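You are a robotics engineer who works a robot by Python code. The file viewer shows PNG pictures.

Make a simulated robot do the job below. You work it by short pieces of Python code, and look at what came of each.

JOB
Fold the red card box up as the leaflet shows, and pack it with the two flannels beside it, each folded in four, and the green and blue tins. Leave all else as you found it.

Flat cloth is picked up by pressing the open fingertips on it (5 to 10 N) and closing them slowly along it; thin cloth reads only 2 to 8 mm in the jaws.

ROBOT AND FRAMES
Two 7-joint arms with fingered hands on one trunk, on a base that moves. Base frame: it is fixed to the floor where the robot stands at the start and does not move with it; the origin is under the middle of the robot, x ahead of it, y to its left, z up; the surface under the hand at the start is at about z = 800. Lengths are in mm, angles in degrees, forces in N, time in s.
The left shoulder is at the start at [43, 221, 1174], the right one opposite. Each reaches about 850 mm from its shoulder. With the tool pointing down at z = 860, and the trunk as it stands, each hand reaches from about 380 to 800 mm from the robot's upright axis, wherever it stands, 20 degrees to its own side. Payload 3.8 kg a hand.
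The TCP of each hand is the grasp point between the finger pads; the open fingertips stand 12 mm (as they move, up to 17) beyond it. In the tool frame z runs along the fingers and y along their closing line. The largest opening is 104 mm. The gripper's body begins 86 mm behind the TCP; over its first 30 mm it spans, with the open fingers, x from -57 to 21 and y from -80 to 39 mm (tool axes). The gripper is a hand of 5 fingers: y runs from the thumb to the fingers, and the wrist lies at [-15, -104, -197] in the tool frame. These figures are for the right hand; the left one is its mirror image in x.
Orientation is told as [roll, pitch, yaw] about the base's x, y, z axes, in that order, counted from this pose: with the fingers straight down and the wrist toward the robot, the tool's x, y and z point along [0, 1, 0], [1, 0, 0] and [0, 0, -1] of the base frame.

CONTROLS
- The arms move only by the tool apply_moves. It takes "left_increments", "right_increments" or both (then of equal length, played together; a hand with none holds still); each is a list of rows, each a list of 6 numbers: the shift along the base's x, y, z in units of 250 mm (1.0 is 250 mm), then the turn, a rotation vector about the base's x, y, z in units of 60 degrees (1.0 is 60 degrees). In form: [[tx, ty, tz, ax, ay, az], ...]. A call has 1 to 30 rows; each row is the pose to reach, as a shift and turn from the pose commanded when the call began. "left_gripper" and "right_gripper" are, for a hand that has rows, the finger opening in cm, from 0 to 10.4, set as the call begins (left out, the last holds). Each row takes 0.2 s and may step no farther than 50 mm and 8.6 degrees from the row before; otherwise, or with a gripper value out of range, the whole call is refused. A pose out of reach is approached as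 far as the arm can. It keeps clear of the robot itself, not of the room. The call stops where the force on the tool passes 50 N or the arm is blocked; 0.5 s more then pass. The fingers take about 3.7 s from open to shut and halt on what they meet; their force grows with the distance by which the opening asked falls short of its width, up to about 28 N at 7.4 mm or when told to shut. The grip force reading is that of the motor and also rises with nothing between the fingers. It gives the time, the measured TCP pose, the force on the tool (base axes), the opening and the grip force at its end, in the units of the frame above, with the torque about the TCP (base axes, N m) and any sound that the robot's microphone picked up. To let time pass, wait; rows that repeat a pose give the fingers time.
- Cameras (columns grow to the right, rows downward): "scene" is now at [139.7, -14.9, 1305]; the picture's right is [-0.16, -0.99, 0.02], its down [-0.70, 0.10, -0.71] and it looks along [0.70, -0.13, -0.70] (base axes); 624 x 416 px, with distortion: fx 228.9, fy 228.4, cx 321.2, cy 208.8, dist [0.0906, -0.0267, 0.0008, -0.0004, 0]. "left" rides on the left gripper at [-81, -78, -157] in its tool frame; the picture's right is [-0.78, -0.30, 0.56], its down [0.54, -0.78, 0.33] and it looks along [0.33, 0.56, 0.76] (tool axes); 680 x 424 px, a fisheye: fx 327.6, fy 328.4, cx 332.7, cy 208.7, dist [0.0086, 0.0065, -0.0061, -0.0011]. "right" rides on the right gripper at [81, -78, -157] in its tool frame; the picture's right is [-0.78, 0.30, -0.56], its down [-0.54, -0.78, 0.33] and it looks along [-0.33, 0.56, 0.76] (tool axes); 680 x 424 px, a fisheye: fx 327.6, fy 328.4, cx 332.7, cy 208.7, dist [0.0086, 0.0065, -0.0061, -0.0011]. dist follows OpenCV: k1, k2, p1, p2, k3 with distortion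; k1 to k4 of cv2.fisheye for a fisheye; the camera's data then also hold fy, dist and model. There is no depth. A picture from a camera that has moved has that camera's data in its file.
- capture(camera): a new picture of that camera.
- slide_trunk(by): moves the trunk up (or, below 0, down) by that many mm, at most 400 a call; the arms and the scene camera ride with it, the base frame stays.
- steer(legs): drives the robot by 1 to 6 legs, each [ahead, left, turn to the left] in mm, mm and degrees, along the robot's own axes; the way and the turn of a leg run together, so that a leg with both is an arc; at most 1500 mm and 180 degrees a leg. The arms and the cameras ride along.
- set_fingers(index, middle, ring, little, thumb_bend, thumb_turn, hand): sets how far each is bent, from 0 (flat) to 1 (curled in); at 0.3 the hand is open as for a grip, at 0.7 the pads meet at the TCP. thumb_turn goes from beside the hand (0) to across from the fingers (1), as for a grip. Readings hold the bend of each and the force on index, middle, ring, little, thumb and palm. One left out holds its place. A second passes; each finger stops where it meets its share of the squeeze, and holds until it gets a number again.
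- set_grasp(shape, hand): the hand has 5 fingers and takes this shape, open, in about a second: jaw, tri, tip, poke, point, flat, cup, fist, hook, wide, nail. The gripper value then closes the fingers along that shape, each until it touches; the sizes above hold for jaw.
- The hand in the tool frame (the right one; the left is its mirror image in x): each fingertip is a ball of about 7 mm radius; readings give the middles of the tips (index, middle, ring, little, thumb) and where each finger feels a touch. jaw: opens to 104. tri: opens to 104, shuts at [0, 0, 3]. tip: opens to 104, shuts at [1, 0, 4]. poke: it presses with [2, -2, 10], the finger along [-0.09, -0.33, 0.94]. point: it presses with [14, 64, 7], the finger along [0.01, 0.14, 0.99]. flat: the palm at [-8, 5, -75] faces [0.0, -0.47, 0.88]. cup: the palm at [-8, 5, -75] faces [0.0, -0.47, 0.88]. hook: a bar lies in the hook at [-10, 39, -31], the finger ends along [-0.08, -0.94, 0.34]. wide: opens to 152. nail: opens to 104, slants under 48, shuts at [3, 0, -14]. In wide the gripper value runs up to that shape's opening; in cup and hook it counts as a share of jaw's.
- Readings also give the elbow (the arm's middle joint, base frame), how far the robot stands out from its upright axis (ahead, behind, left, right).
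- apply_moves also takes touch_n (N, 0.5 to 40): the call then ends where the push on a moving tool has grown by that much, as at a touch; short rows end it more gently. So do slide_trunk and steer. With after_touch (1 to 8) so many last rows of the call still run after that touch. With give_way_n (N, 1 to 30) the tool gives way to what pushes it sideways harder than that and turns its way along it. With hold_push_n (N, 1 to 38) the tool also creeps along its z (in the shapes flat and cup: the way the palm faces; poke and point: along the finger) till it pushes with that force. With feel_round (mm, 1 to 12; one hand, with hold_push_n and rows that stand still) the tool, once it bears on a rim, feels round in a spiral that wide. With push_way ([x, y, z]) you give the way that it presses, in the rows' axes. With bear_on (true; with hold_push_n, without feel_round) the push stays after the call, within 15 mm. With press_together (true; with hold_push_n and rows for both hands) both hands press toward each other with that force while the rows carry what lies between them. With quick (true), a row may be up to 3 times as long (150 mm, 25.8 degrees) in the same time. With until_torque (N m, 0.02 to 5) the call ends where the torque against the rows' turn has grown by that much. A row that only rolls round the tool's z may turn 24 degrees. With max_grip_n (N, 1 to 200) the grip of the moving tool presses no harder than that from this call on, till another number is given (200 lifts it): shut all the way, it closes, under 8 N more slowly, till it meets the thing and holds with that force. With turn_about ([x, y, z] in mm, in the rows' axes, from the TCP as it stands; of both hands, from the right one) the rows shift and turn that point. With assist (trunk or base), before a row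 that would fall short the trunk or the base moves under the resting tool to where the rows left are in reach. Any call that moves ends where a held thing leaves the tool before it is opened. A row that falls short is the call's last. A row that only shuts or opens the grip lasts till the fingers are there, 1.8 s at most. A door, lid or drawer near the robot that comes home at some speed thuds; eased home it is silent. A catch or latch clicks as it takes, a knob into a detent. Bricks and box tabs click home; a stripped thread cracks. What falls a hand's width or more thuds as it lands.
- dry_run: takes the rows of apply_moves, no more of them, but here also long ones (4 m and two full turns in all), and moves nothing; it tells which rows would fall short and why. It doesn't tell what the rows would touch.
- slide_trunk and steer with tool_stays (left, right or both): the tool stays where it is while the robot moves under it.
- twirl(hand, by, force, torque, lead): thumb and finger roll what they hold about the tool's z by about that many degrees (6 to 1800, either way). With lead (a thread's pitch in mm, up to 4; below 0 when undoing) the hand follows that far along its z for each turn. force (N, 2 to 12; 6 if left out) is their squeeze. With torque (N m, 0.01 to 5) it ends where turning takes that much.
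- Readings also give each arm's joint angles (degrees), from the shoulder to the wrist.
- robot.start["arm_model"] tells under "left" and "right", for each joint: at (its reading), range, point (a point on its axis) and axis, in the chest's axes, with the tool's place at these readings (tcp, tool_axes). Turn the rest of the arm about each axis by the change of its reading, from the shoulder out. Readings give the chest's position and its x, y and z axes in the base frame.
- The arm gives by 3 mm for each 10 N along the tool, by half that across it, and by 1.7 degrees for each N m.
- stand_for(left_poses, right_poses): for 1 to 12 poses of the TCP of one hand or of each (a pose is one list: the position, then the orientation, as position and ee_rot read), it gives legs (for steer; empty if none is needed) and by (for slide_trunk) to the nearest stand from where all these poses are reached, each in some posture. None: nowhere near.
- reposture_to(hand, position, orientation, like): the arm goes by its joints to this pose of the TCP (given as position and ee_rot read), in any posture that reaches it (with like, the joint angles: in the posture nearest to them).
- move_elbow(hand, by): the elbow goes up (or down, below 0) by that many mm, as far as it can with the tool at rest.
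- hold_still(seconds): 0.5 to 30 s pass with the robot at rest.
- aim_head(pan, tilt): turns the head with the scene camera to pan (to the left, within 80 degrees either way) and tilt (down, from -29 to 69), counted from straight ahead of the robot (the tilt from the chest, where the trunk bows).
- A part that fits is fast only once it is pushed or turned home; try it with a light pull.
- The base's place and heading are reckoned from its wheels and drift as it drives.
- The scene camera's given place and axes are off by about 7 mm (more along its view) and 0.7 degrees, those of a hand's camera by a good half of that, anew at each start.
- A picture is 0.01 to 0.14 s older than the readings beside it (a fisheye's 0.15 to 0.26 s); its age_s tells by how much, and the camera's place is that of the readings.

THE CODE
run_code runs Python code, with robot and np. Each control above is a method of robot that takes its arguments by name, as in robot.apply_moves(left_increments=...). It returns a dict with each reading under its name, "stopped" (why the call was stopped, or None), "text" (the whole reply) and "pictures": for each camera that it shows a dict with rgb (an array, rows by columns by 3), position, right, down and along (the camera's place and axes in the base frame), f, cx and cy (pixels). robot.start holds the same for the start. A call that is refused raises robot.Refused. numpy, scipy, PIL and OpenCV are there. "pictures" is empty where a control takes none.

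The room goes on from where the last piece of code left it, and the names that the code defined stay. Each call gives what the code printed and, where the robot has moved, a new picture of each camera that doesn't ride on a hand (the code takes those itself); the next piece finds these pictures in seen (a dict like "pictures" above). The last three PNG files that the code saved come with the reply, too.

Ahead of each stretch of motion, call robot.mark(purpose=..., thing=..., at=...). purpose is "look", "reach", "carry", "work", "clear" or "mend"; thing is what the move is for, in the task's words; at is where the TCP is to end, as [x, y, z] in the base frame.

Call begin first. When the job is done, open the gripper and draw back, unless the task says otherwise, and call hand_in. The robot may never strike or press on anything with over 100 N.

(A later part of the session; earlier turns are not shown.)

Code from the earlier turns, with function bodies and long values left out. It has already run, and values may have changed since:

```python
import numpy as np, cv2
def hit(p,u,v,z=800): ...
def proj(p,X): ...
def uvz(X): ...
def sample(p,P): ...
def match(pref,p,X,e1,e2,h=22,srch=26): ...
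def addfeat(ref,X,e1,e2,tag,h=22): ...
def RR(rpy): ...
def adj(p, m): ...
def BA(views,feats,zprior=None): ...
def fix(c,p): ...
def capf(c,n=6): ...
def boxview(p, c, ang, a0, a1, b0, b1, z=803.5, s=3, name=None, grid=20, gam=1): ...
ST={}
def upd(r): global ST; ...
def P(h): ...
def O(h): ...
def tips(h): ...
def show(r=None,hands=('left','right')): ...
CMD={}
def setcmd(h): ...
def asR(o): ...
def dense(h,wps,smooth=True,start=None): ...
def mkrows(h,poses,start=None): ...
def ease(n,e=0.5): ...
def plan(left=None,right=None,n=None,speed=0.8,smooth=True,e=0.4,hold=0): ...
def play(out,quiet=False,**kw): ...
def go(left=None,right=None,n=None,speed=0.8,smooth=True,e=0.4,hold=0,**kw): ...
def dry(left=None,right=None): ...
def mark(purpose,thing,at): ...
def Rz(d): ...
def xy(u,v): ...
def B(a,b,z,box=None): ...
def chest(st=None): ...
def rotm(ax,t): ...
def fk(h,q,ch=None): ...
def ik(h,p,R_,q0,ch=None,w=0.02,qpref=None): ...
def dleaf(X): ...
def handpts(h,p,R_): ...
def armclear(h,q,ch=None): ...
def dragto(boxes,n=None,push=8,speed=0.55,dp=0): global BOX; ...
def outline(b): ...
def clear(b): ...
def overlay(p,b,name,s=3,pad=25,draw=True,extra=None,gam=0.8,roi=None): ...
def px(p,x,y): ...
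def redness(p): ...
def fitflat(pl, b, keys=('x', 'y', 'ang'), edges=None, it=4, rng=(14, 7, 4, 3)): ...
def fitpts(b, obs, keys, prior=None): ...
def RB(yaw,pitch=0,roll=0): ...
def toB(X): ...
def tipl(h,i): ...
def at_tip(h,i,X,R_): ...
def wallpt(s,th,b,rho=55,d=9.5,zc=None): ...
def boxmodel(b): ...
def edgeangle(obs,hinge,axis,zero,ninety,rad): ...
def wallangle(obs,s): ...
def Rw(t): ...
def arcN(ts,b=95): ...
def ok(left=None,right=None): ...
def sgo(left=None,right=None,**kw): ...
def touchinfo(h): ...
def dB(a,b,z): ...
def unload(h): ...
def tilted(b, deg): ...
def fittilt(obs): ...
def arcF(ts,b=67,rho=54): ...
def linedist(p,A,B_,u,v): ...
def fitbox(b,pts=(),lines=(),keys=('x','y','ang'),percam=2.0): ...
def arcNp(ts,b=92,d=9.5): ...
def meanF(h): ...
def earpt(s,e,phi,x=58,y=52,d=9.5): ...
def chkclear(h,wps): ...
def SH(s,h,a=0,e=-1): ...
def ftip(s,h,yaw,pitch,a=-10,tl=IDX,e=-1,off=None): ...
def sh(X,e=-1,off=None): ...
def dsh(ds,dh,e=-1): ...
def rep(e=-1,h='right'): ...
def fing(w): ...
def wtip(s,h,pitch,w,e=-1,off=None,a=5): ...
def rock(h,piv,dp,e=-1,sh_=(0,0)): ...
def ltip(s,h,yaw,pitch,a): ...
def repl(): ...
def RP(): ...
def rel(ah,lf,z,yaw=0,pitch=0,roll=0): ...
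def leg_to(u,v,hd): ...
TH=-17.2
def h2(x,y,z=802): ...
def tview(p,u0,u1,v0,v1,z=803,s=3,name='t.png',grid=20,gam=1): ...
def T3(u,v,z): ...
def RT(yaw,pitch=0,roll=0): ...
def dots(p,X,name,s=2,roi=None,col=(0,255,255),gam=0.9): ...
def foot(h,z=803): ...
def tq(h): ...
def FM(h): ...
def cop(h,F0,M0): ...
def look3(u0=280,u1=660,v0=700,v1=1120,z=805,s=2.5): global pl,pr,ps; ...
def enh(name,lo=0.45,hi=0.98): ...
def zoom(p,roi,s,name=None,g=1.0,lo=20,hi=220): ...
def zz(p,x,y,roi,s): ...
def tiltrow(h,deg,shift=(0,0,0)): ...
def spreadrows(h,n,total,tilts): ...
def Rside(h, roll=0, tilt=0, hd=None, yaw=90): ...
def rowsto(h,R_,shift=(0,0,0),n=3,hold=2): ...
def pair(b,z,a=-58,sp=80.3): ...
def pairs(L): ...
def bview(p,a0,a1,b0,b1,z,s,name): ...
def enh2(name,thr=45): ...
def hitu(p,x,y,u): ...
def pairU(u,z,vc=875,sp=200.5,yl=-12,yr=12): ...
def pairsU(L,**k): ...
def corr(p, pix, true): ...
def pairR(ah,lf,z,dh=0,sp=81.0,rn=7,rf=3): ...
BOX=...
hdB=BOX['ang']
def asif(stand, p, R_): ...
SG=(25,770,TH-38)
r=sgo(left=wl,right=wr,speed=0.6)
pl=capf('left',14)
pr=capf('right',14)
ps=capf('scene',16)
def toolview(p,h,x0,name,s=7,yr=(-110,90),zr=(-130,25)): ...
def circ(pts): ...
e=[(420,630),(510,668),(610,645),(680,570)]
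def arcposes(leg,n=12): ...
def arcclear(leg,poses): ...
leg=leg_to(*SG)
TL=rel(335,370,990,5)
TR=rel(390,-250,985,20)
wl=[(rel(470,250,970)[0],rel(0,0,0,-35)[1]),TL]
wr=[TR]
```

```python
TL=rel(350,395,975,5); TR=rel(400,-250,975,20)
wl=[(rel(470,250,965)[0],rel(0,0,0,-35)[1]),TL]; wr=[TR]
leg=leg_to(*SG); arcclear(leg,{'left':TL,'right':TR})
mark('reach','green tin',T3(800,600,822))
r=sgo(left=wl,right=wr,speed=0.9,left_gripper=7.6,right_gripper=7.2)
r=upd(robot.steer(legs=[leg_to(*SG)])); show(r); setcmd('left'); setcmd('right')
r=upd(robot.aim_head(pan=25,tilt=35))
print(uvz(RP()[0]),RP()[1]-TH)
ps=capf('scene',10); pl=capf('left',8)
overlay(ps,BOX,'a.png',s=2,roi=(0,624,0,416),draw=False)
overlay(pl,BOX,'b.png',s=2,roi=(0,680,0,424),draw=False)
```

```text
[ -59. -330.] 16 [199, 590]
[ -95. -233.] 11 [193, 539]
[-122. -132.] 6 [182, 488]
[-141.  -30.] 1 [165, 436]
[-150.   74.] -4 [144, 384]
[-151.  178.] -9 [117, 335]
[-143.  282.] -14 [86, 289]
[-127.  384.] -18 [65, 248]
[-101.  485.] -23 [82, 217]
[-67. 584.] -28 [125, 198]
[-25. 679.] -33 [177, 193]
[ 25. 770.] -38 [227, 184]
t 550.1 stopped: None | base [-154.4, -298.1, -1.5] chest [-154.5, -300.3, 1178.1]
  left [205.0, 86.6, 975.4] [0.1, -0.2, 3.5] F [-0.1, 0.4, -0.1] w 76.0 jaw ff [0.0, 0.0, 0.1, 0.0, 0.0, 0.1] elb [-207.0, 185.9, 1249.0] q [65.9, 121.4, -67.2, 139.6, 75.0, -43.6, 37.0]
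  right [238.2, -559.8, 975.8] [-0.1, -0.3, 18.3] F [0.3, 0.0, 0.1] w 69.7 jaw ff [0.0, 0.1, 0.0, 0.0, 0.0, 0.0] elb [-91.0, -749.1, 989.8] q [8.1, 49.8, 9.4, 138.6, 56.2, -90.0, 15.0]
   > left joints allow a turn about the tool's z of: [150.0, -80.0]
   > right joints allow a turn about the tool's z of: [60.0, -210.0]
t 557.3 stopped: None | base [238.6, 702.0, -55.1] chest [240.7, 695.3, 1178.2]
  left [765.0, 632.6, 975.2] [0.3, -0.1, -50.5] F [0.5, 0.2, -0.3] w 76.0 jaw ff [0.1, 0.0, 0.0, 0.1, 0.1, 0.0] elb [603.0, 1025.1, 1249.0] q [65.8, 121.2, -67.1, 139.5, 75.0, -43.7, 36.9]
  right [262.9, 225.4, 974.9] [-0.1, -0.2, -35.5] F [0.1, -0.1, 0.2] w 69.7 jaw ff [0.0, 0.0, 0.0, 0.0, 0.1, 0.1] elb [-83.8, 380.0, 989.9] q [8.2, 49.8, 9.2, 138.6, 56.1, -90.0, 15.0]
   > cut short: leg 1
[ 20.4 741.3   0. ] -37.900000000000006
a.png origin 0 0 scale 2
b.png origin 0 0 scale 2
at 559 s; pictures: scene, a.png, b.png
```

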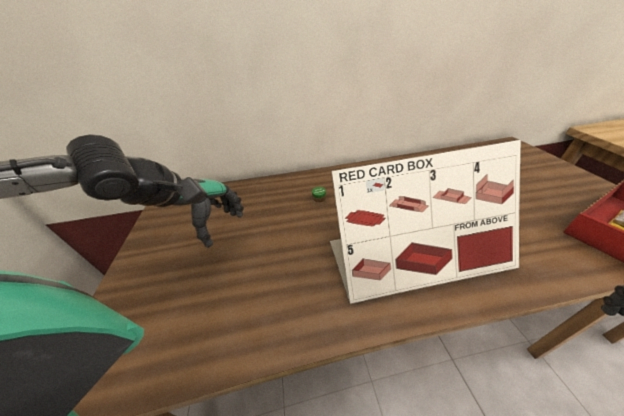

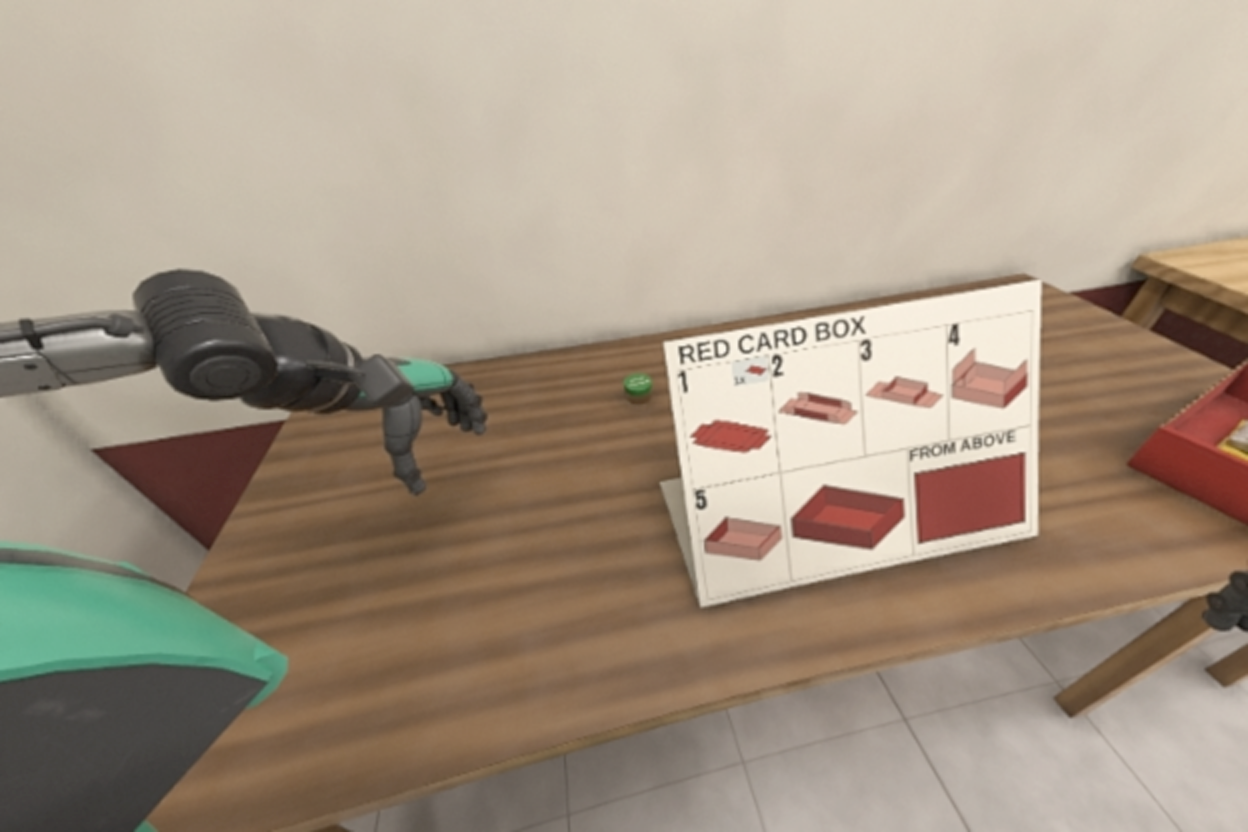

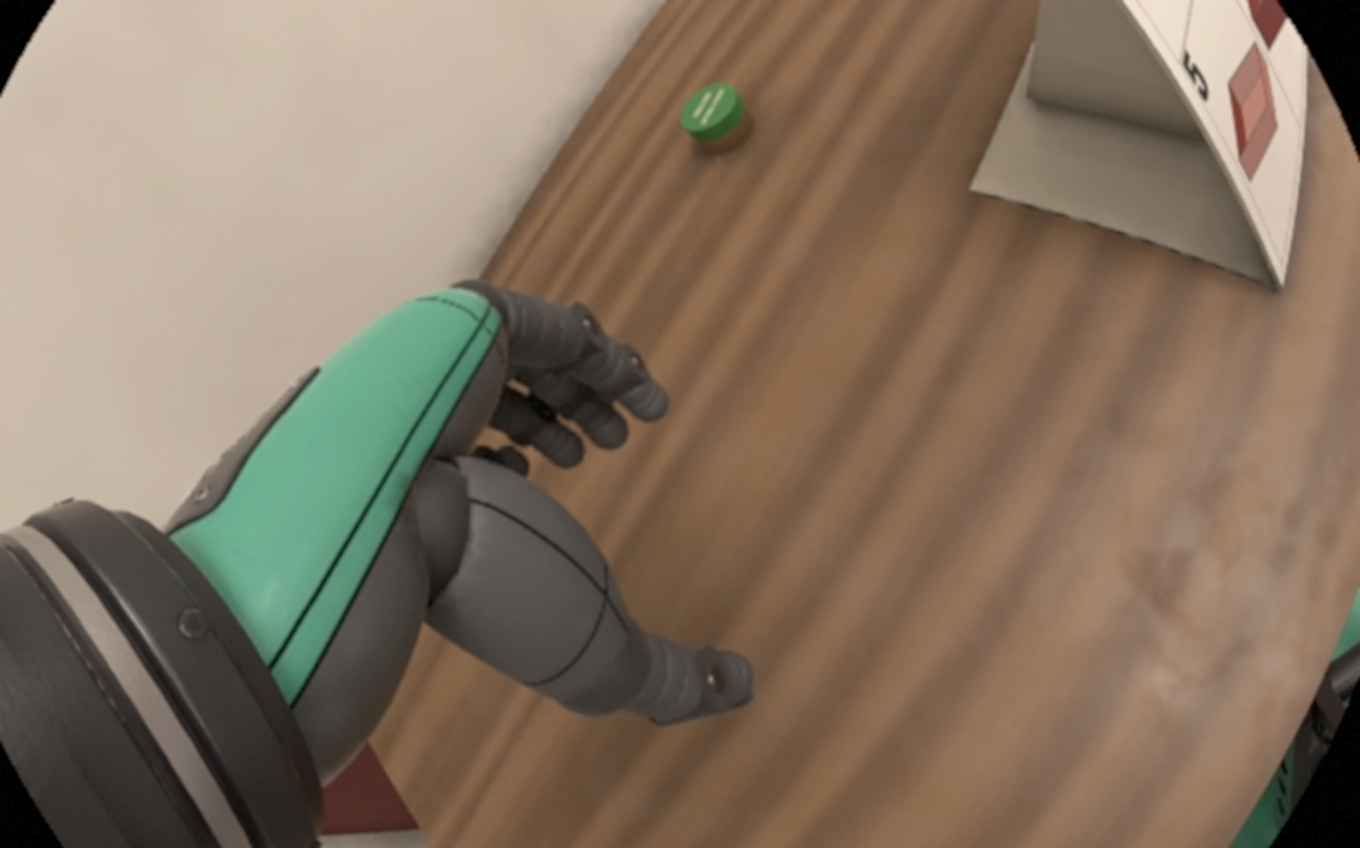

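```python
print({k:v for k,v in ST.items() if 'cut' in k or 'leg' in k})
zoom(pl,(335,385,35,85),18,'a.png'); zoom(ps,(305,335,180,210),28,'b.png')
print('leaf foot back',uvz(hit(pl,*px(pl,972,190)[1:],804)),uvz(hit(ps,*px(ps,660,482)[1:],804)))
print('leaf front',uvz(hit(pl,*px(pl,1280,288)[1:],804)),uvz(hit(ps,*px(ps,700,606)[1:],804)))
print('leaf top',uvz(hit(ps,*px(ps,665,342)[1:],1062)))
```

```text
{}
leaf foot back [584.  593.6 804. ] [588.6 591.5 804. ]
leaf front [394. 596. 804.] [398.3 594.3 804. ]
leaf top [ 553.4  589.3 1062. ]
at 559 s; pictures: a.png, b.png
```

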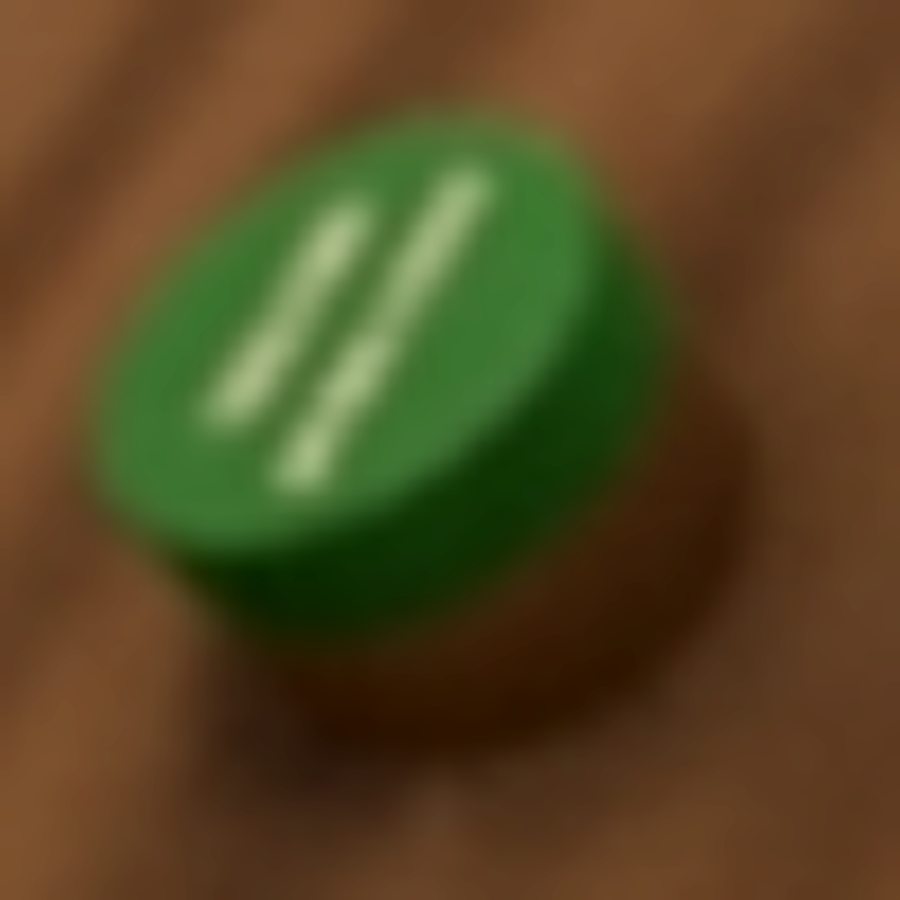

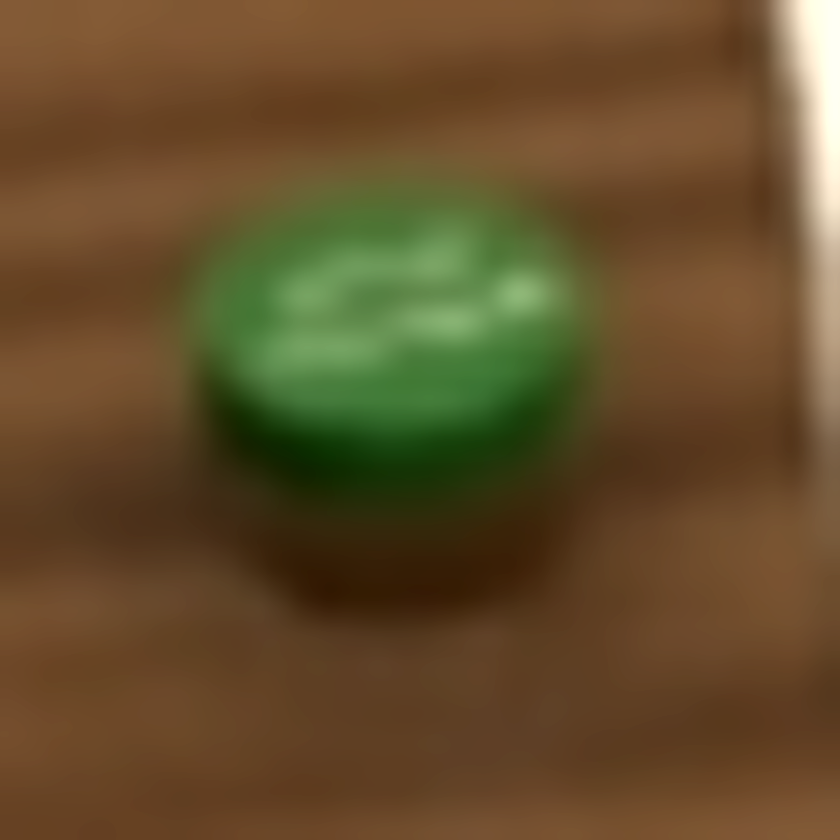

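```python
def zp(x0,y0,s,L): return [(x0+(x+.5)/s-.5,y0+(y+.5)/s-.5) for x,y in L]
eL=zp(335,35,18,[(92,440),(150,300),(280,175),(440,108),(560,145),(603,250),(555,370),(440,475),(320,535),(200,550),(120,510)])
bL=zp(335,35,18,[(300,705),(370,750),(460,760),(570,725),(680,645),(745,545),(755,450)])
eS=zp(305,180,28,[(190,310),(250,215),(390,172),(530,205),(595,300),(540,390),(390,435),(260,400)])
for z in(832,837,842):
    for p,e in((pl,eL),(ps,eS)):
        c,rr=circ(np.array([hit(p,x,y,z) for x,y in e])); print(z,p['cam'],np.round(uvz(np.array([*c,z]))),round(2*rr,1))
c,rr=circ(np.array([hit(pl,x,y,803) for x,y in bL])); print('foot',uvz(np.array([*c,803])),2*rr)
```

```text
832 left [798. 575. 832.] 51.1
832 scene [804. 576. 832.] 53.7
837 left [792. 579. 837.] 50.3
837 scene [797. 577. 837.] 53.1
842 left [786. 583. 842.] 49.4
842 scene [791. 578. 842.] 52.6
foot [795.3 577.5 803. ] 47.1958426472066
at 559 s; pictures: none, as the robot has not moved
```

```python
RG=RT(-33); G=T3(794,578,823)
def gpose(c,R_,h,dz=0,xo=2.0):
    s=1 if h=='left' else -1
    return (np.array(c,float)-R_@np.array([s*xo,0,0])+[0,0,dz],R_)
wl=[(T3(715,715,945),RT(-33)),(T3(775,610,895),RG),gpose(G,RG,'left',45)]
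chkclear('left',wl+[gpose(G,RG,'left')]); assert ok(wl+[gpose(G,RG,'left')])
mark('reach','green tin',G)
r=go(left=wl,speed=0.8)
pl=capf('left',8); ps=capf('scene',6)
def ring(c,r_,z,n=24): t=np.linspace(0,2*np.pi,n,endpoint=False); return np.c_[c[0]+r_*np.cos(t),c[1]+r_*np.sin(t),np.full(n,z)]
overlay(pl,BOX,'a.png',s=6,roi=(270,470,160,350),draw=False,extra=np.vstack([ring(G,25,835),ring(G,23.5,803)]))
```

```text
leaflet clearance [(96, 189), (109, 142), (130, 123), (135, 119)]
t 561.1 stopped: None | base [238.7, 702.1, -55.1] chest [241.5, 695.3, 1177.9]
  left [927.8, 316.4, 867.5] [-0.1, 0.1, -50.4] F [0.4, 0.4, 0.2] w 76.0 jaw ff [0.1, 0.0, 0.1, 0.0, 0.0, 0.1] elb [709.2, 692.1, 1088.2] q [72.8, 38.4, -62.5, 52.0, 57.3, -52.4, 18.4]
   > left joints allow a turn about the tool's z of: [30.0, -60.0]
a.png origin 270 160 scale 6
at 561 s; pictures: scene, a.png
```

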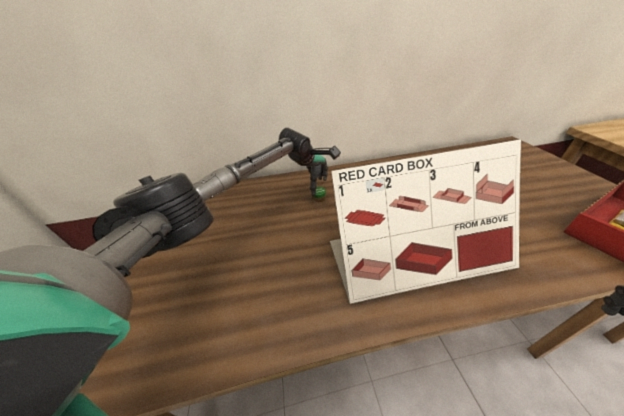

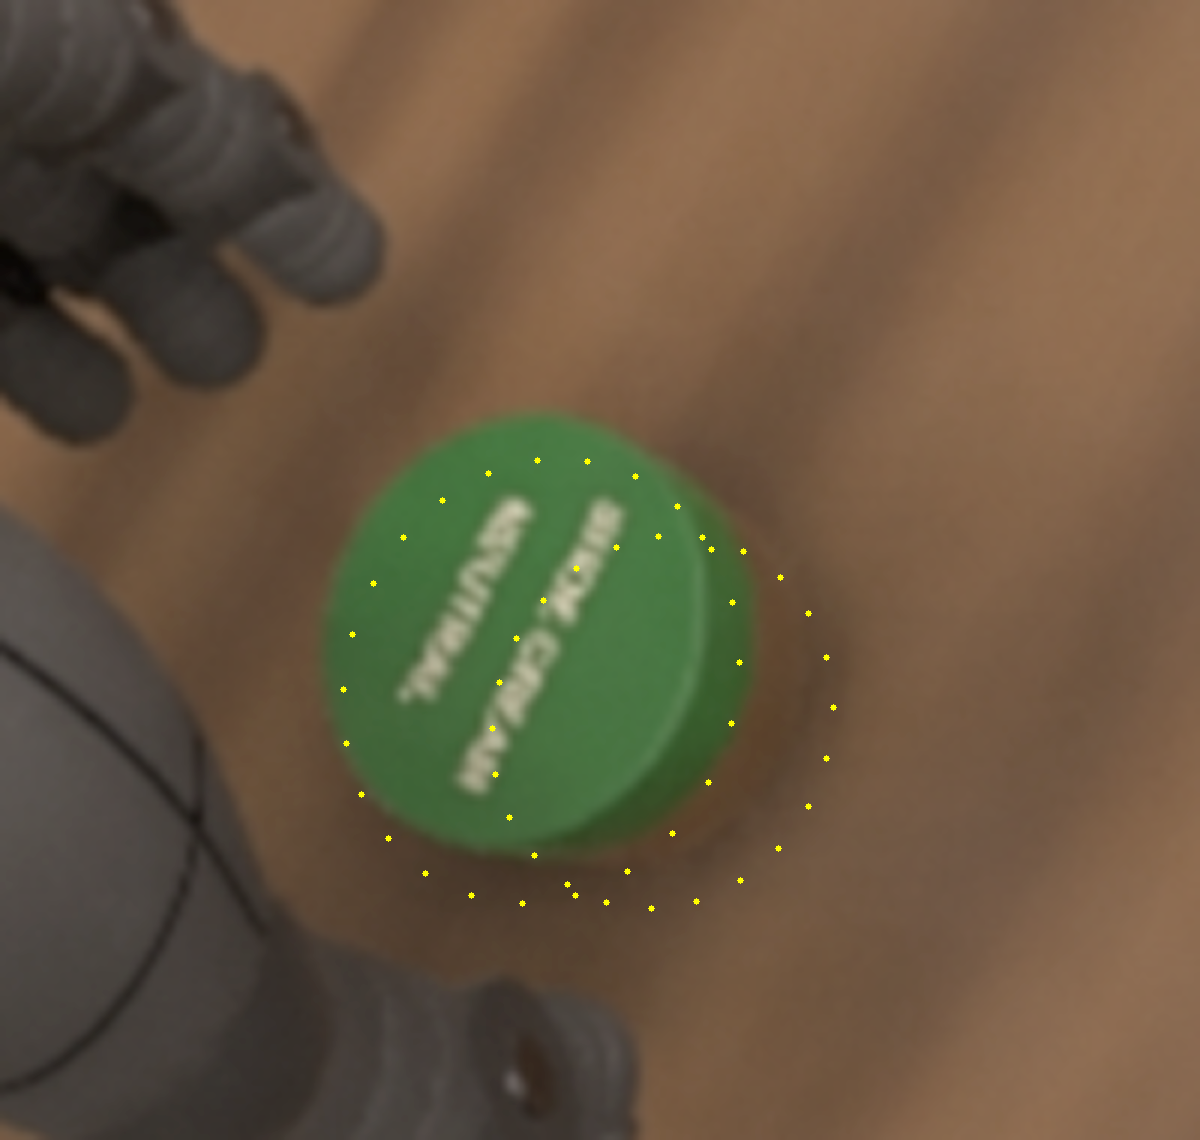

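```python
eL2=zp(270,160,6,[(322,645),(355,525),(440,440),(540,412),(640,450),(697,545),(700,660),(650,770),(560,835),(480,850),(385,810),(335,735)])
for z in(832,835,838):
    c,rr=circ(np.array([hit(pl,x,y,z) for x,y in eL2])); print(z,np.round(uvz(np.array([*c,z])),1),round(2*rr,1),np.round((np.array([*c,z])-P('left'))@O('left'),1))
print((proj(pl,tips('left'))-[270,160]+.5)*6)
```

```text
832 [802.3 575.3 832. ] 50.8 [ 4.2  8.7 35.5]
835 [800.4 574.9 835. ] 50.0 [ 2.8  7.4 32.5]
838 [798.5 574.6 838. ] 49.2 [ 1.5  6.  29.5]
[[ 322.32  237.7 ]
 [ 203.63  321.14]
 [  82.11  378.92]
 [ -91.78  433.39]
 [ 549.6  1064.64]]
at 561 s; pictures: none, as the robot has not moved
```

```python
G=T3(800.5,575,824)
r=sgo(left=[gpose(G,RG,'left',18),gpose(G,RG,'left')],speed=0.35,quiet=True)
r=go(left=[gpose(G,RG,'left')],n=2,hold=3,left_gripper=3.5,max_grip_n=14)
print(ST['left_fingertips'],ST['left_grasp_force'])
pl=capf('left',6)
overlay(pl,BOX,'a.png',s=5,roi=(200,450,140,370),draw=False)
```

```text
t 564.0 stopped: None | base [238.7, 702.1, -55.1] chest [241.5, 695.7, 1177.9]
  left [933.7, 311.8, 823.5] [0.0, -0.2, -50.3] F [0.7, 0.6, 0.0] w 41.6 jaw ff [8.3, 5.2, 0.1, 0.0, 13.0, 0.0] elb [695.0, 670.9, 1073.9] q [70.8, 33.2, -62.0, 42.1, 57.7, -46.3, 14.0]
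   > left_mean force: [0.6, 0.5, -0.08]
   > left_touch: [[-5.9, 23.5, 3.4], [10.2, 23.3, 3.7], -, -, [1.0, -24.9, 3.5]]
   > right_mean force: [0.06, -0.1, 0.16]
   > left joints allow a turn about the tool's z of: [20.0, -50.0]
[[-5.8, 28.5, 4.0], [11.3, 28.4, 4.7], [27.1, 21.0, 0.2], [43.1, 22.9, -12.0], [-0.3, -30.1, 3.0]] 14.1
a.png origin 200 140 scale 5
at 564 s; pictures: scene, a.png
```

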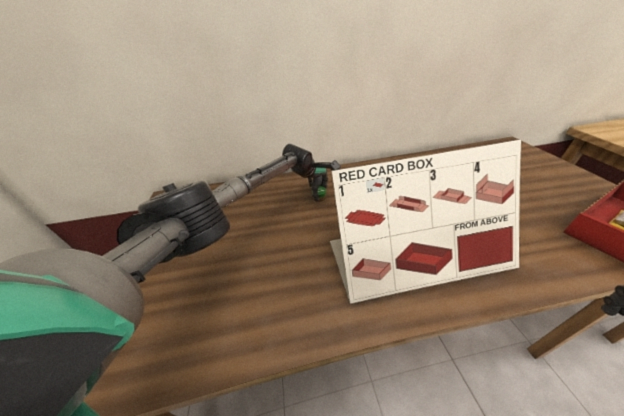

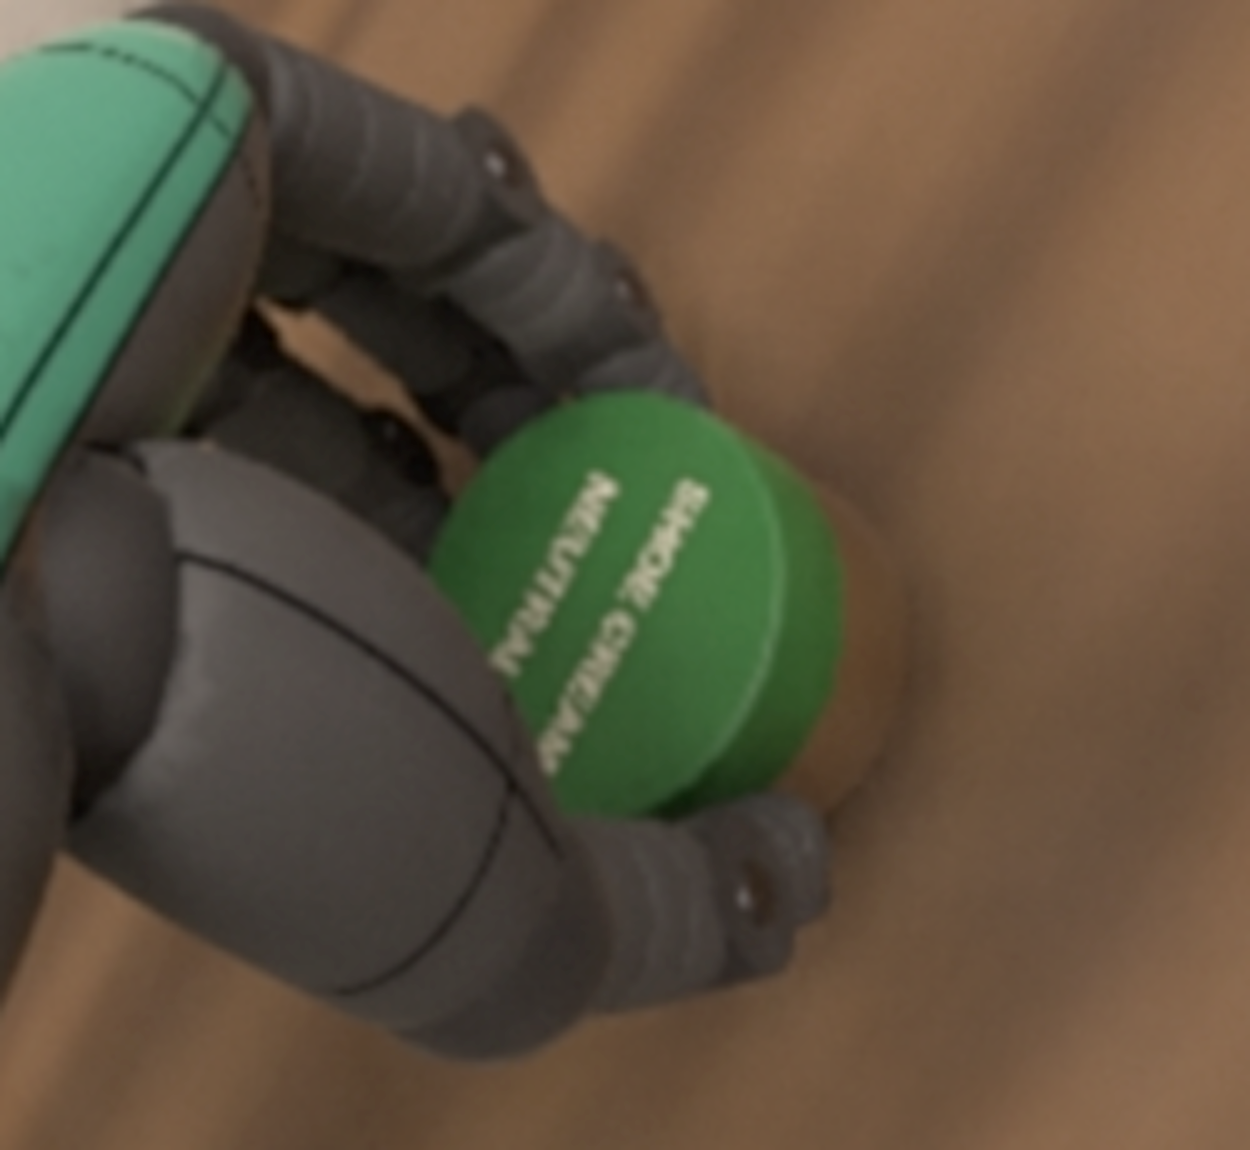

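```python
TL=rel(350,395,975,5)
print(uvz(B(-38,87,826)),uvz(B(30,86,826)),[np.round(uvz(B(a,b,803))[:2]) for a,b in[(-92,143),(-92,-143),(92,-143),(92,143)]])
def okq(**k):
    import io,contextlib
    f=io.StringIO()
    with contextlib.redirect_stdout(f): g=ok(**k)
    return g if g else f.getvalue()[:230]
for S in[(-70,0,TH-5),(-90,0,TH),(-90,-60,TH+5),(-100,30,TH-8)]:
    RB=Rz(hdB-40)@RR([0,0,0])
    wl=[TL,asif(S,B(-38,87,930),RB),asif(S,B(-38,87,826),RB)]
    wr=[asif(S,T3(470,100,920),RT(25)),asif(S,T3(502,126,824),RT(25)),asif(S,T3(502,110,920),RT(15)),asif(S,B(30,86,920),RB),asif(S,B(30,86,826),RB)]
    print(S,okq(left=wl),okq(right=wr))
```

```text
[ 350.6 -117.1  826. ] [415.3 -96.2 826. ] [array([282., -82.]), array([ 374., -352.]), array([ 548., -293.]), array([456., -22.])]
(-70, 0, -22.2) DRY left hand would fall short: row 2, 3 (row 2: joint 4 at its end (1 is at the shoulder); short by 436.0 mm and 19.0 degrees; another posture of the arm reaches the last pose; with assist the robot looks for a place from which t True
(-90, 0, -17.2) DRY left hand would fall short: row 2 (row 2: joint 4 at its end (1 is at the shoulder); short by 475.0 mm and 23.0 degrees; another posture of the arm reaches the last pose; with assist the robot looks for a place from which the  True
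(-90, -60, -12.2) DRY left hand would fall short: row 2, 3 (row 2: joint 4 at its end (1 is at the shoulder); short by 450.0 mm and 28.0 degrees; another posture of the arm reaches the last pose; with assist the robot looks for a place from which t True
(-100, 30, -25.2) DRY left hand would fall short: row 2 (row 2: joint 4 at its end (1 is at the shoulder); short by 440.0 mm and 17.0 degrees; another posture of the arm reaches the last pose; with assist the robot looks for a place from which the  True
at 564 s; pictures: scene
```

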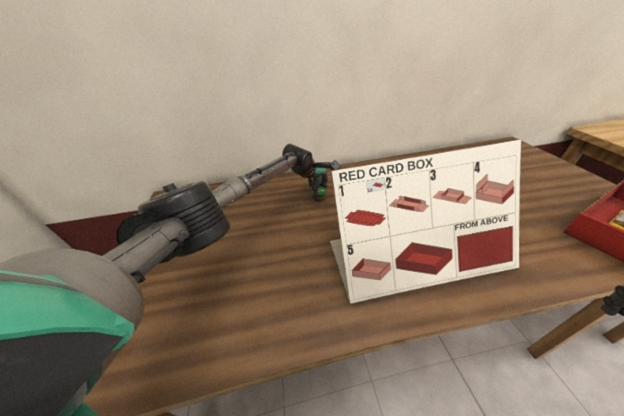

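```python
for S in[(-70,0,TH-5),(-90,0,TH),(-90,-60,TH+5),(-100,30,TH-8)]:
    RB=Rz(hdB-40)@RR([0,0,0])
    wl=[TL,rel(440,250,960,-10),rel(460,60,945,-20),asif(S,B(-38,87,930),RB),asif(S,B(-38,87,826),RB)]
    print(S,okq(left=wl))
```

```text
(-70, 0, -22.2) True
(-90, 0, -17.2) True
(-90, -60, -12.2) True
(-100, 30, -25.2) True
at 564 s; pictures: scene
```

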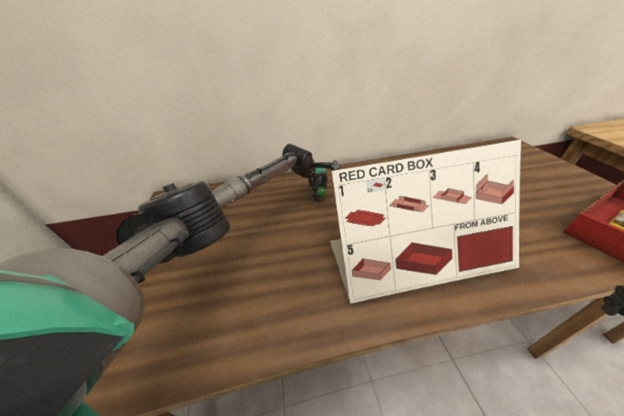

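```python
SB=(-85,-20,TH)
wl=[(P('left')+[0,0,35],RG),(T3(765,625,905),RG),(T3(690,735,950),RG),TL]
chkclear('left',wl)
mark('carry','green tin',B(-38,87,826))
r=sgo(left=wl,speed=0.7)
print(ST['left_grasp_force'])
leg=leg_to(*SB); print(leg); arcclear(leg,{h:CMD[h] for h in('left','right')})
pl=capf('left',4); overlay(pl,BOX,'a.png',s=2,roi=(0,680,0,424),draw=False)
```

```text
leaflet clearance [(137, 119), (98, 146), (100, 197), (199, 293)]
t 567.2 stopped: None | base [238.7, 702.1, -55.1] chest [241.8, 695.8, 1178.4]
  left [763.4, 641.4, 974.4] [-0.2, 0.1, -50.0] F [0.7, 0.1, -0.6] w 40.0 jaw ff [8.1, 4.5, 0.0, 0.0, 12.2, 0.1] elb [593.8, 1028.0, 1259.0] q [64.2, 123.8, -66.7, 140.2, 76.4, -41.7, 36.3]
   > left_touch: [[-5.1, 23.0, 3.7], [9.7, 22.8, 3.7], -, -, [1.1, -25.2, 3.3]]
   > left joints allow a turn about the tool's z of: [150.0, -10.0]
13.8
[150.25129964170924, -768.185864971094, 37.900000000000006]
[ 20. 741.] -38 [199, 186]
[-10. 677.] -34 [163, 187]
[-36. 611.] -31 [128, 187]
[-58. 543.] -28 [91, 194]
[-76. 474.] -24 [58, 209]
[-90. 405.] -21 [34, 230]
[-100.  334.] -17 [34, 257]
[-106.  263.] -14 [53, 287]
[-107.  192.] -10 [71, 320]
[-104.  121.] -7 [86, 354]
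[-97.  50.] -3 [100, 389]
[-85. -20.] 0 [111, 425]
a.png origin 0 0 scale 2
at 567 s; pictures: scene, a.png
```

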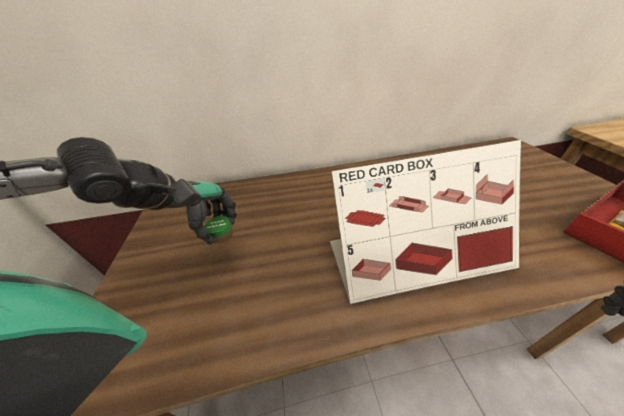

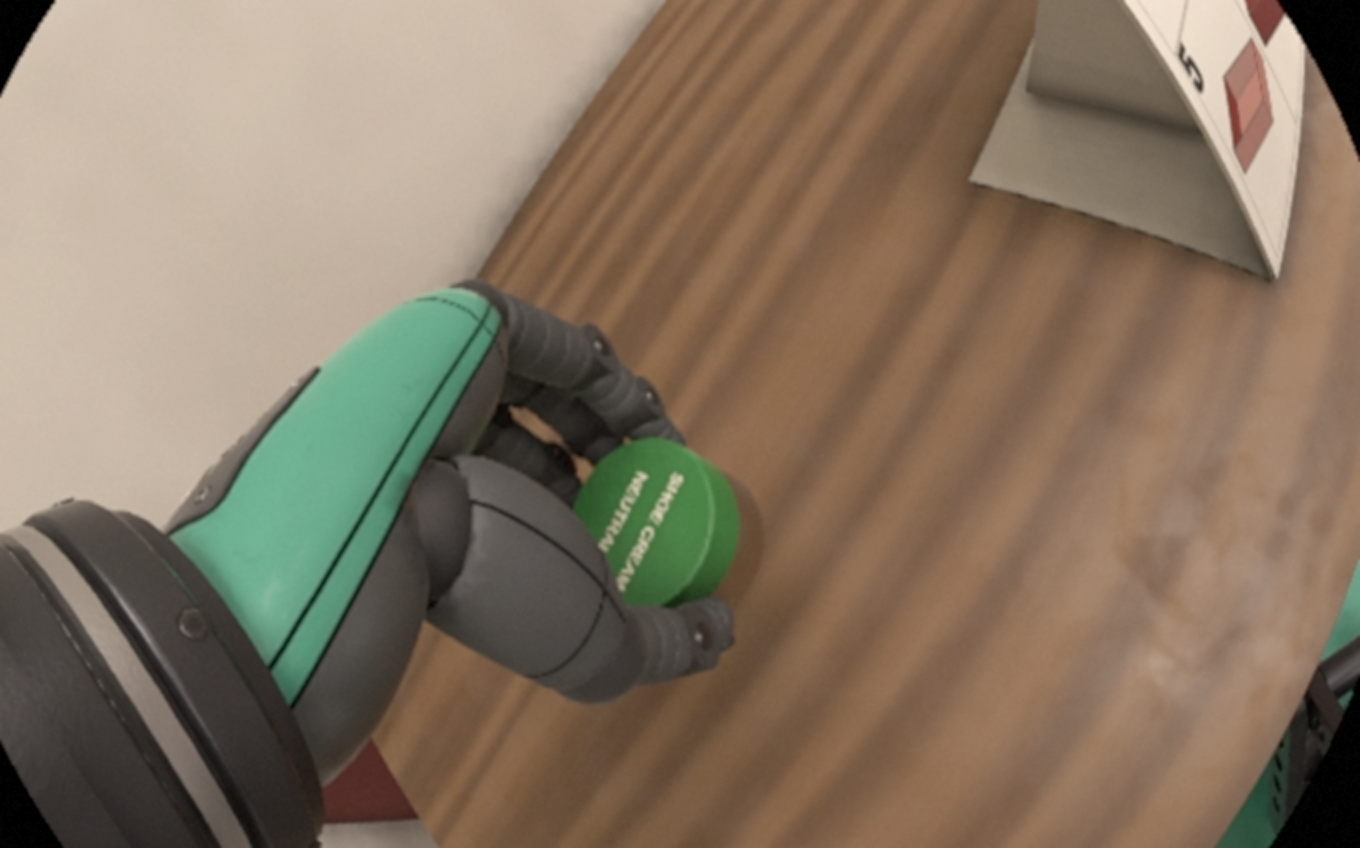

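```python
def leg_between(S1,S2):
    o=np.array([*xy(S1[0],S1[1])[:2],0]); h0=S1[2]; d=Rz(-h0)@(np.array([*xy(S2[0],S2[1])[:2],0])-o); th=np.radians(S2[2]-h0)
    V=np.eye(2) if abs(th)<1e-4 else np.array([[np.sin(th),-(1-np.cos(th))],[1-np.cos(th),np.sin(th)]])/th
    l=np.linalg.solve(V,d[:2]); return [float(l[0]),float(l[1]),float(S2[2]-h0)]
SM=(-135,370,TH-18)
l1=leg_to(*SM); l2=leg_between(SM,SB); print(l1,l2); arcclear(l1,{h:CMD[h] for h in('left','right')})
r=upd(robot.steer(legs=[l1,l2])); print(r['text'][:600]); setcmd('left'); setcmd('right')
r=upd(robot.aim_head(pan=-5,tilt=42))
print(uvz(RP()[0]),RP()[1]-TH)
ps=capf('scene',10); pl=capf('left',6); pr=capf('right',6)
overlay(ps,BOX,'a.png',s=5,roi=(220,480,140,330))
overlay(pr,BOX,'b.png',s=2,roi=(0,680,0,424))
```

```text
[36.92658380899981, -402.84023129825556, 19.9] [110.8491451827373, -378.93310818036923, 18.000000000000004]
[ 20. 741.] -38 [199, 186]
[  1. 710.] -36 [182, 189]
[-17. 678.] -34 [166, 192]
[-35. 646.] -32 [149, 195]
[-51. 613.] -31 [132, 197]
[-66. 579.] -29 [115, 201]
[-80. 545.] -27 [99, 207]
[-94. 511.] -25 [86, 215]
[-106.  476.] -23 [75, 224]
[-116.  441.] -22 [68, 235]
[-126.  406.] -20 [66, 247]
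[-135.  370.] -18 [69, 259]
clock: 572.4
left_position: [357.7, 279.0, 974.9]
left_ee_rot: [-0.1, 0.2, -12.7]
left_contact_force: [0.0, 0.4, -0.6]
left_moment: [-0.05, -0.01, 0.0]
left_grip_width: 40.0
left_grasp_force: 13.4
left_shape: jaw
left_bend: [0.54, 0.54, 0.6, 0.6, 0.55, 1.0]
left_finger forces: [8.0, 4.7, 0.0, 0.0, 12.2, 0.0]
left_fingertips: [[-5.6, 26.6, 3.9], [11.3, 28.4, 4.7], [27.1, 21.0, 0.2], [43.1, 22.9, -12.0], [-0.3, -30.1, 3.0]]
left_touch: [[-4.8, 22.8, 4.1], [9.7, 23.1, 3.1], -, -, [0.7, -24.4, 2.4]]
left_joint angles: [64.2, 123.7, -66.7, 140.1, 76.5, -41.7, 36.3]
left_elbow: [-10.9, 484.1, 1258.0
[-89.4 -21.7   0. ] -0.6000000000000014
a.png origin 220 140 scale 5
b.png origin 0 0 scale 2
at 574 s; pictures: scene, a.png, b.png
```

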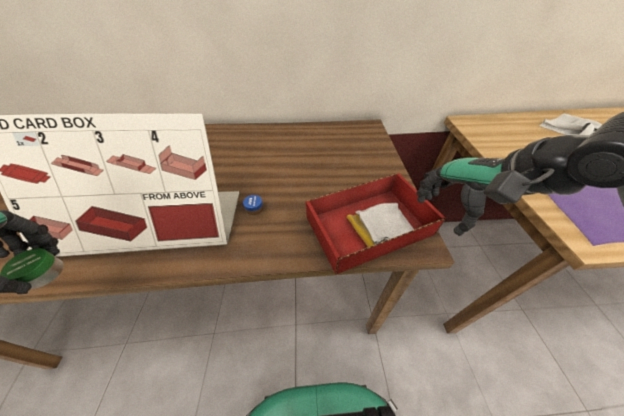

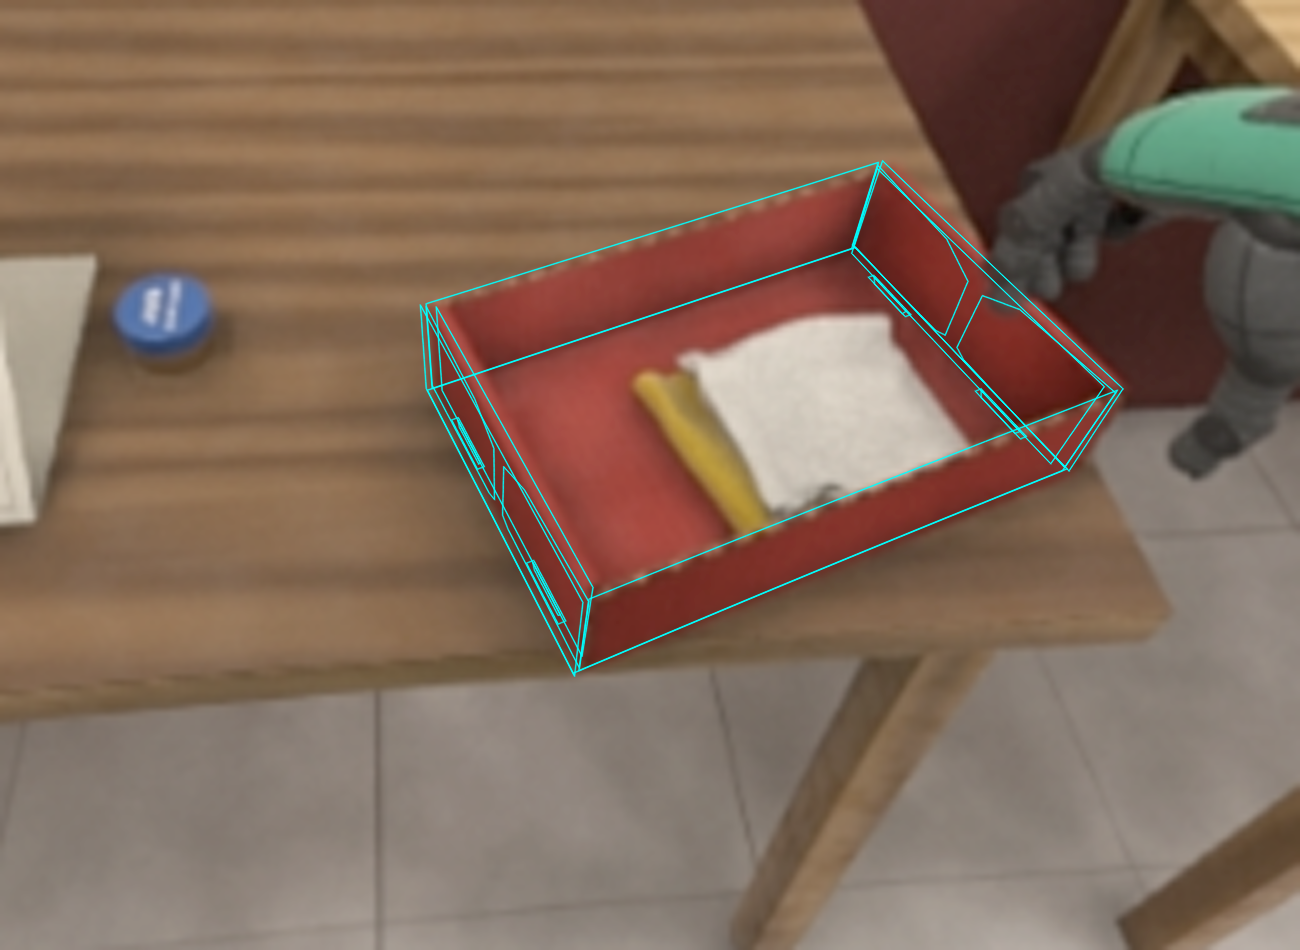

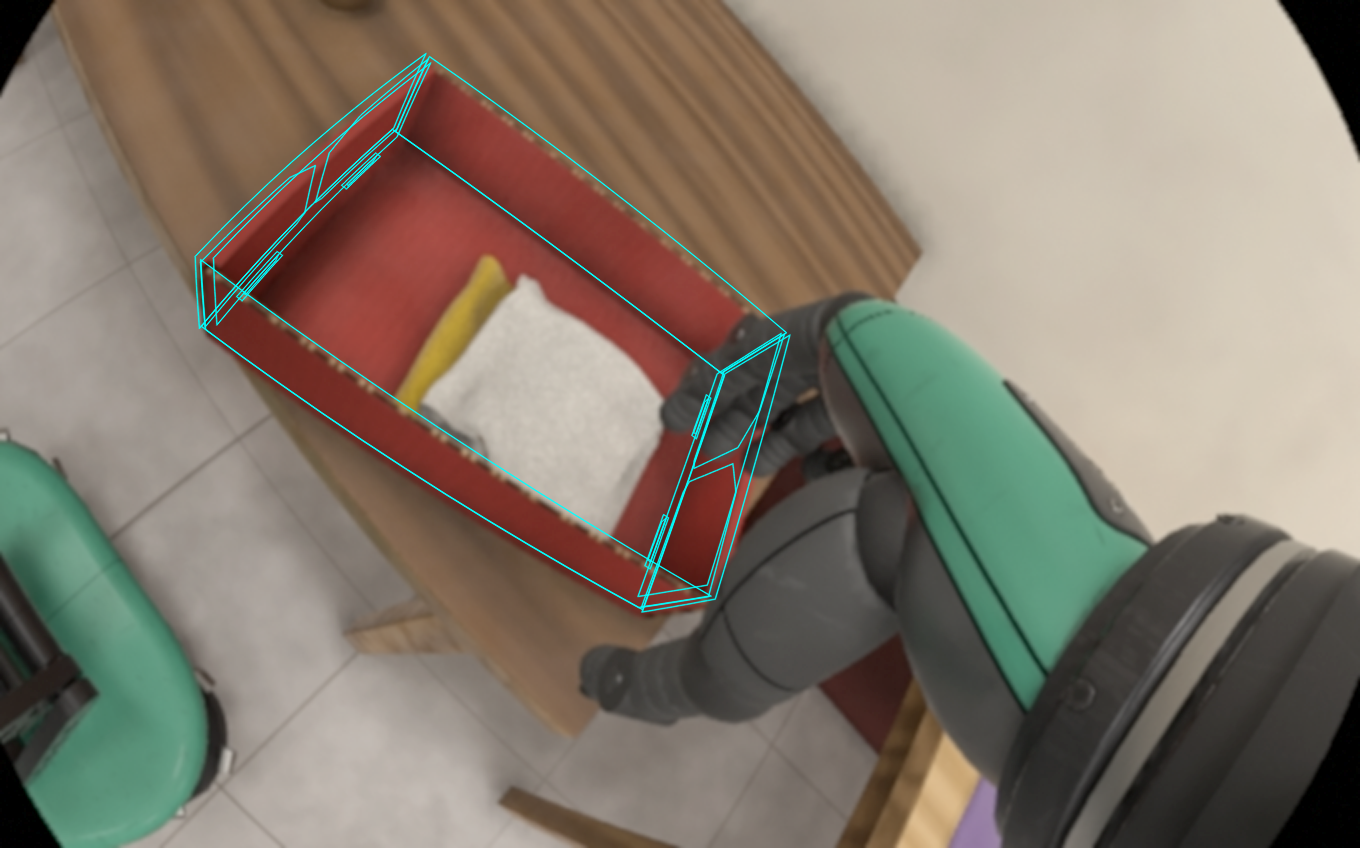

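```python
overlay(ps,BOX,'a.png',s=7,roi=(290,460,165,285),draw=False)
overlay(pr,BOX,'b.png',s=4,roi=(85,410,15,320),draw=False)
RB=Rz(hdB-40)@RR([0,0,0])
def hgap(pl_,Rl_,pr_,Rr_):
    X,r1=handpts('left',pl_,Rl_); Y,r2=handpts('right',pr_,Rr_)
    return round(float((np.linalg.norm(X[:,None]-Y[None],axis=2)-r1[:,None]-r2[None]).min()))
print([hgap(B(-38,87,z),RB,*CMD['right']) for z in(930,880,826)], toB(P('right')))
```

```text
a.png origin 290 165 scale 7
b.png origin 85 15 scale 4
[26, 60, 85] [[-130.4  -48.6  975. ]]
at 574 s; pictures: a.png, b.png
```

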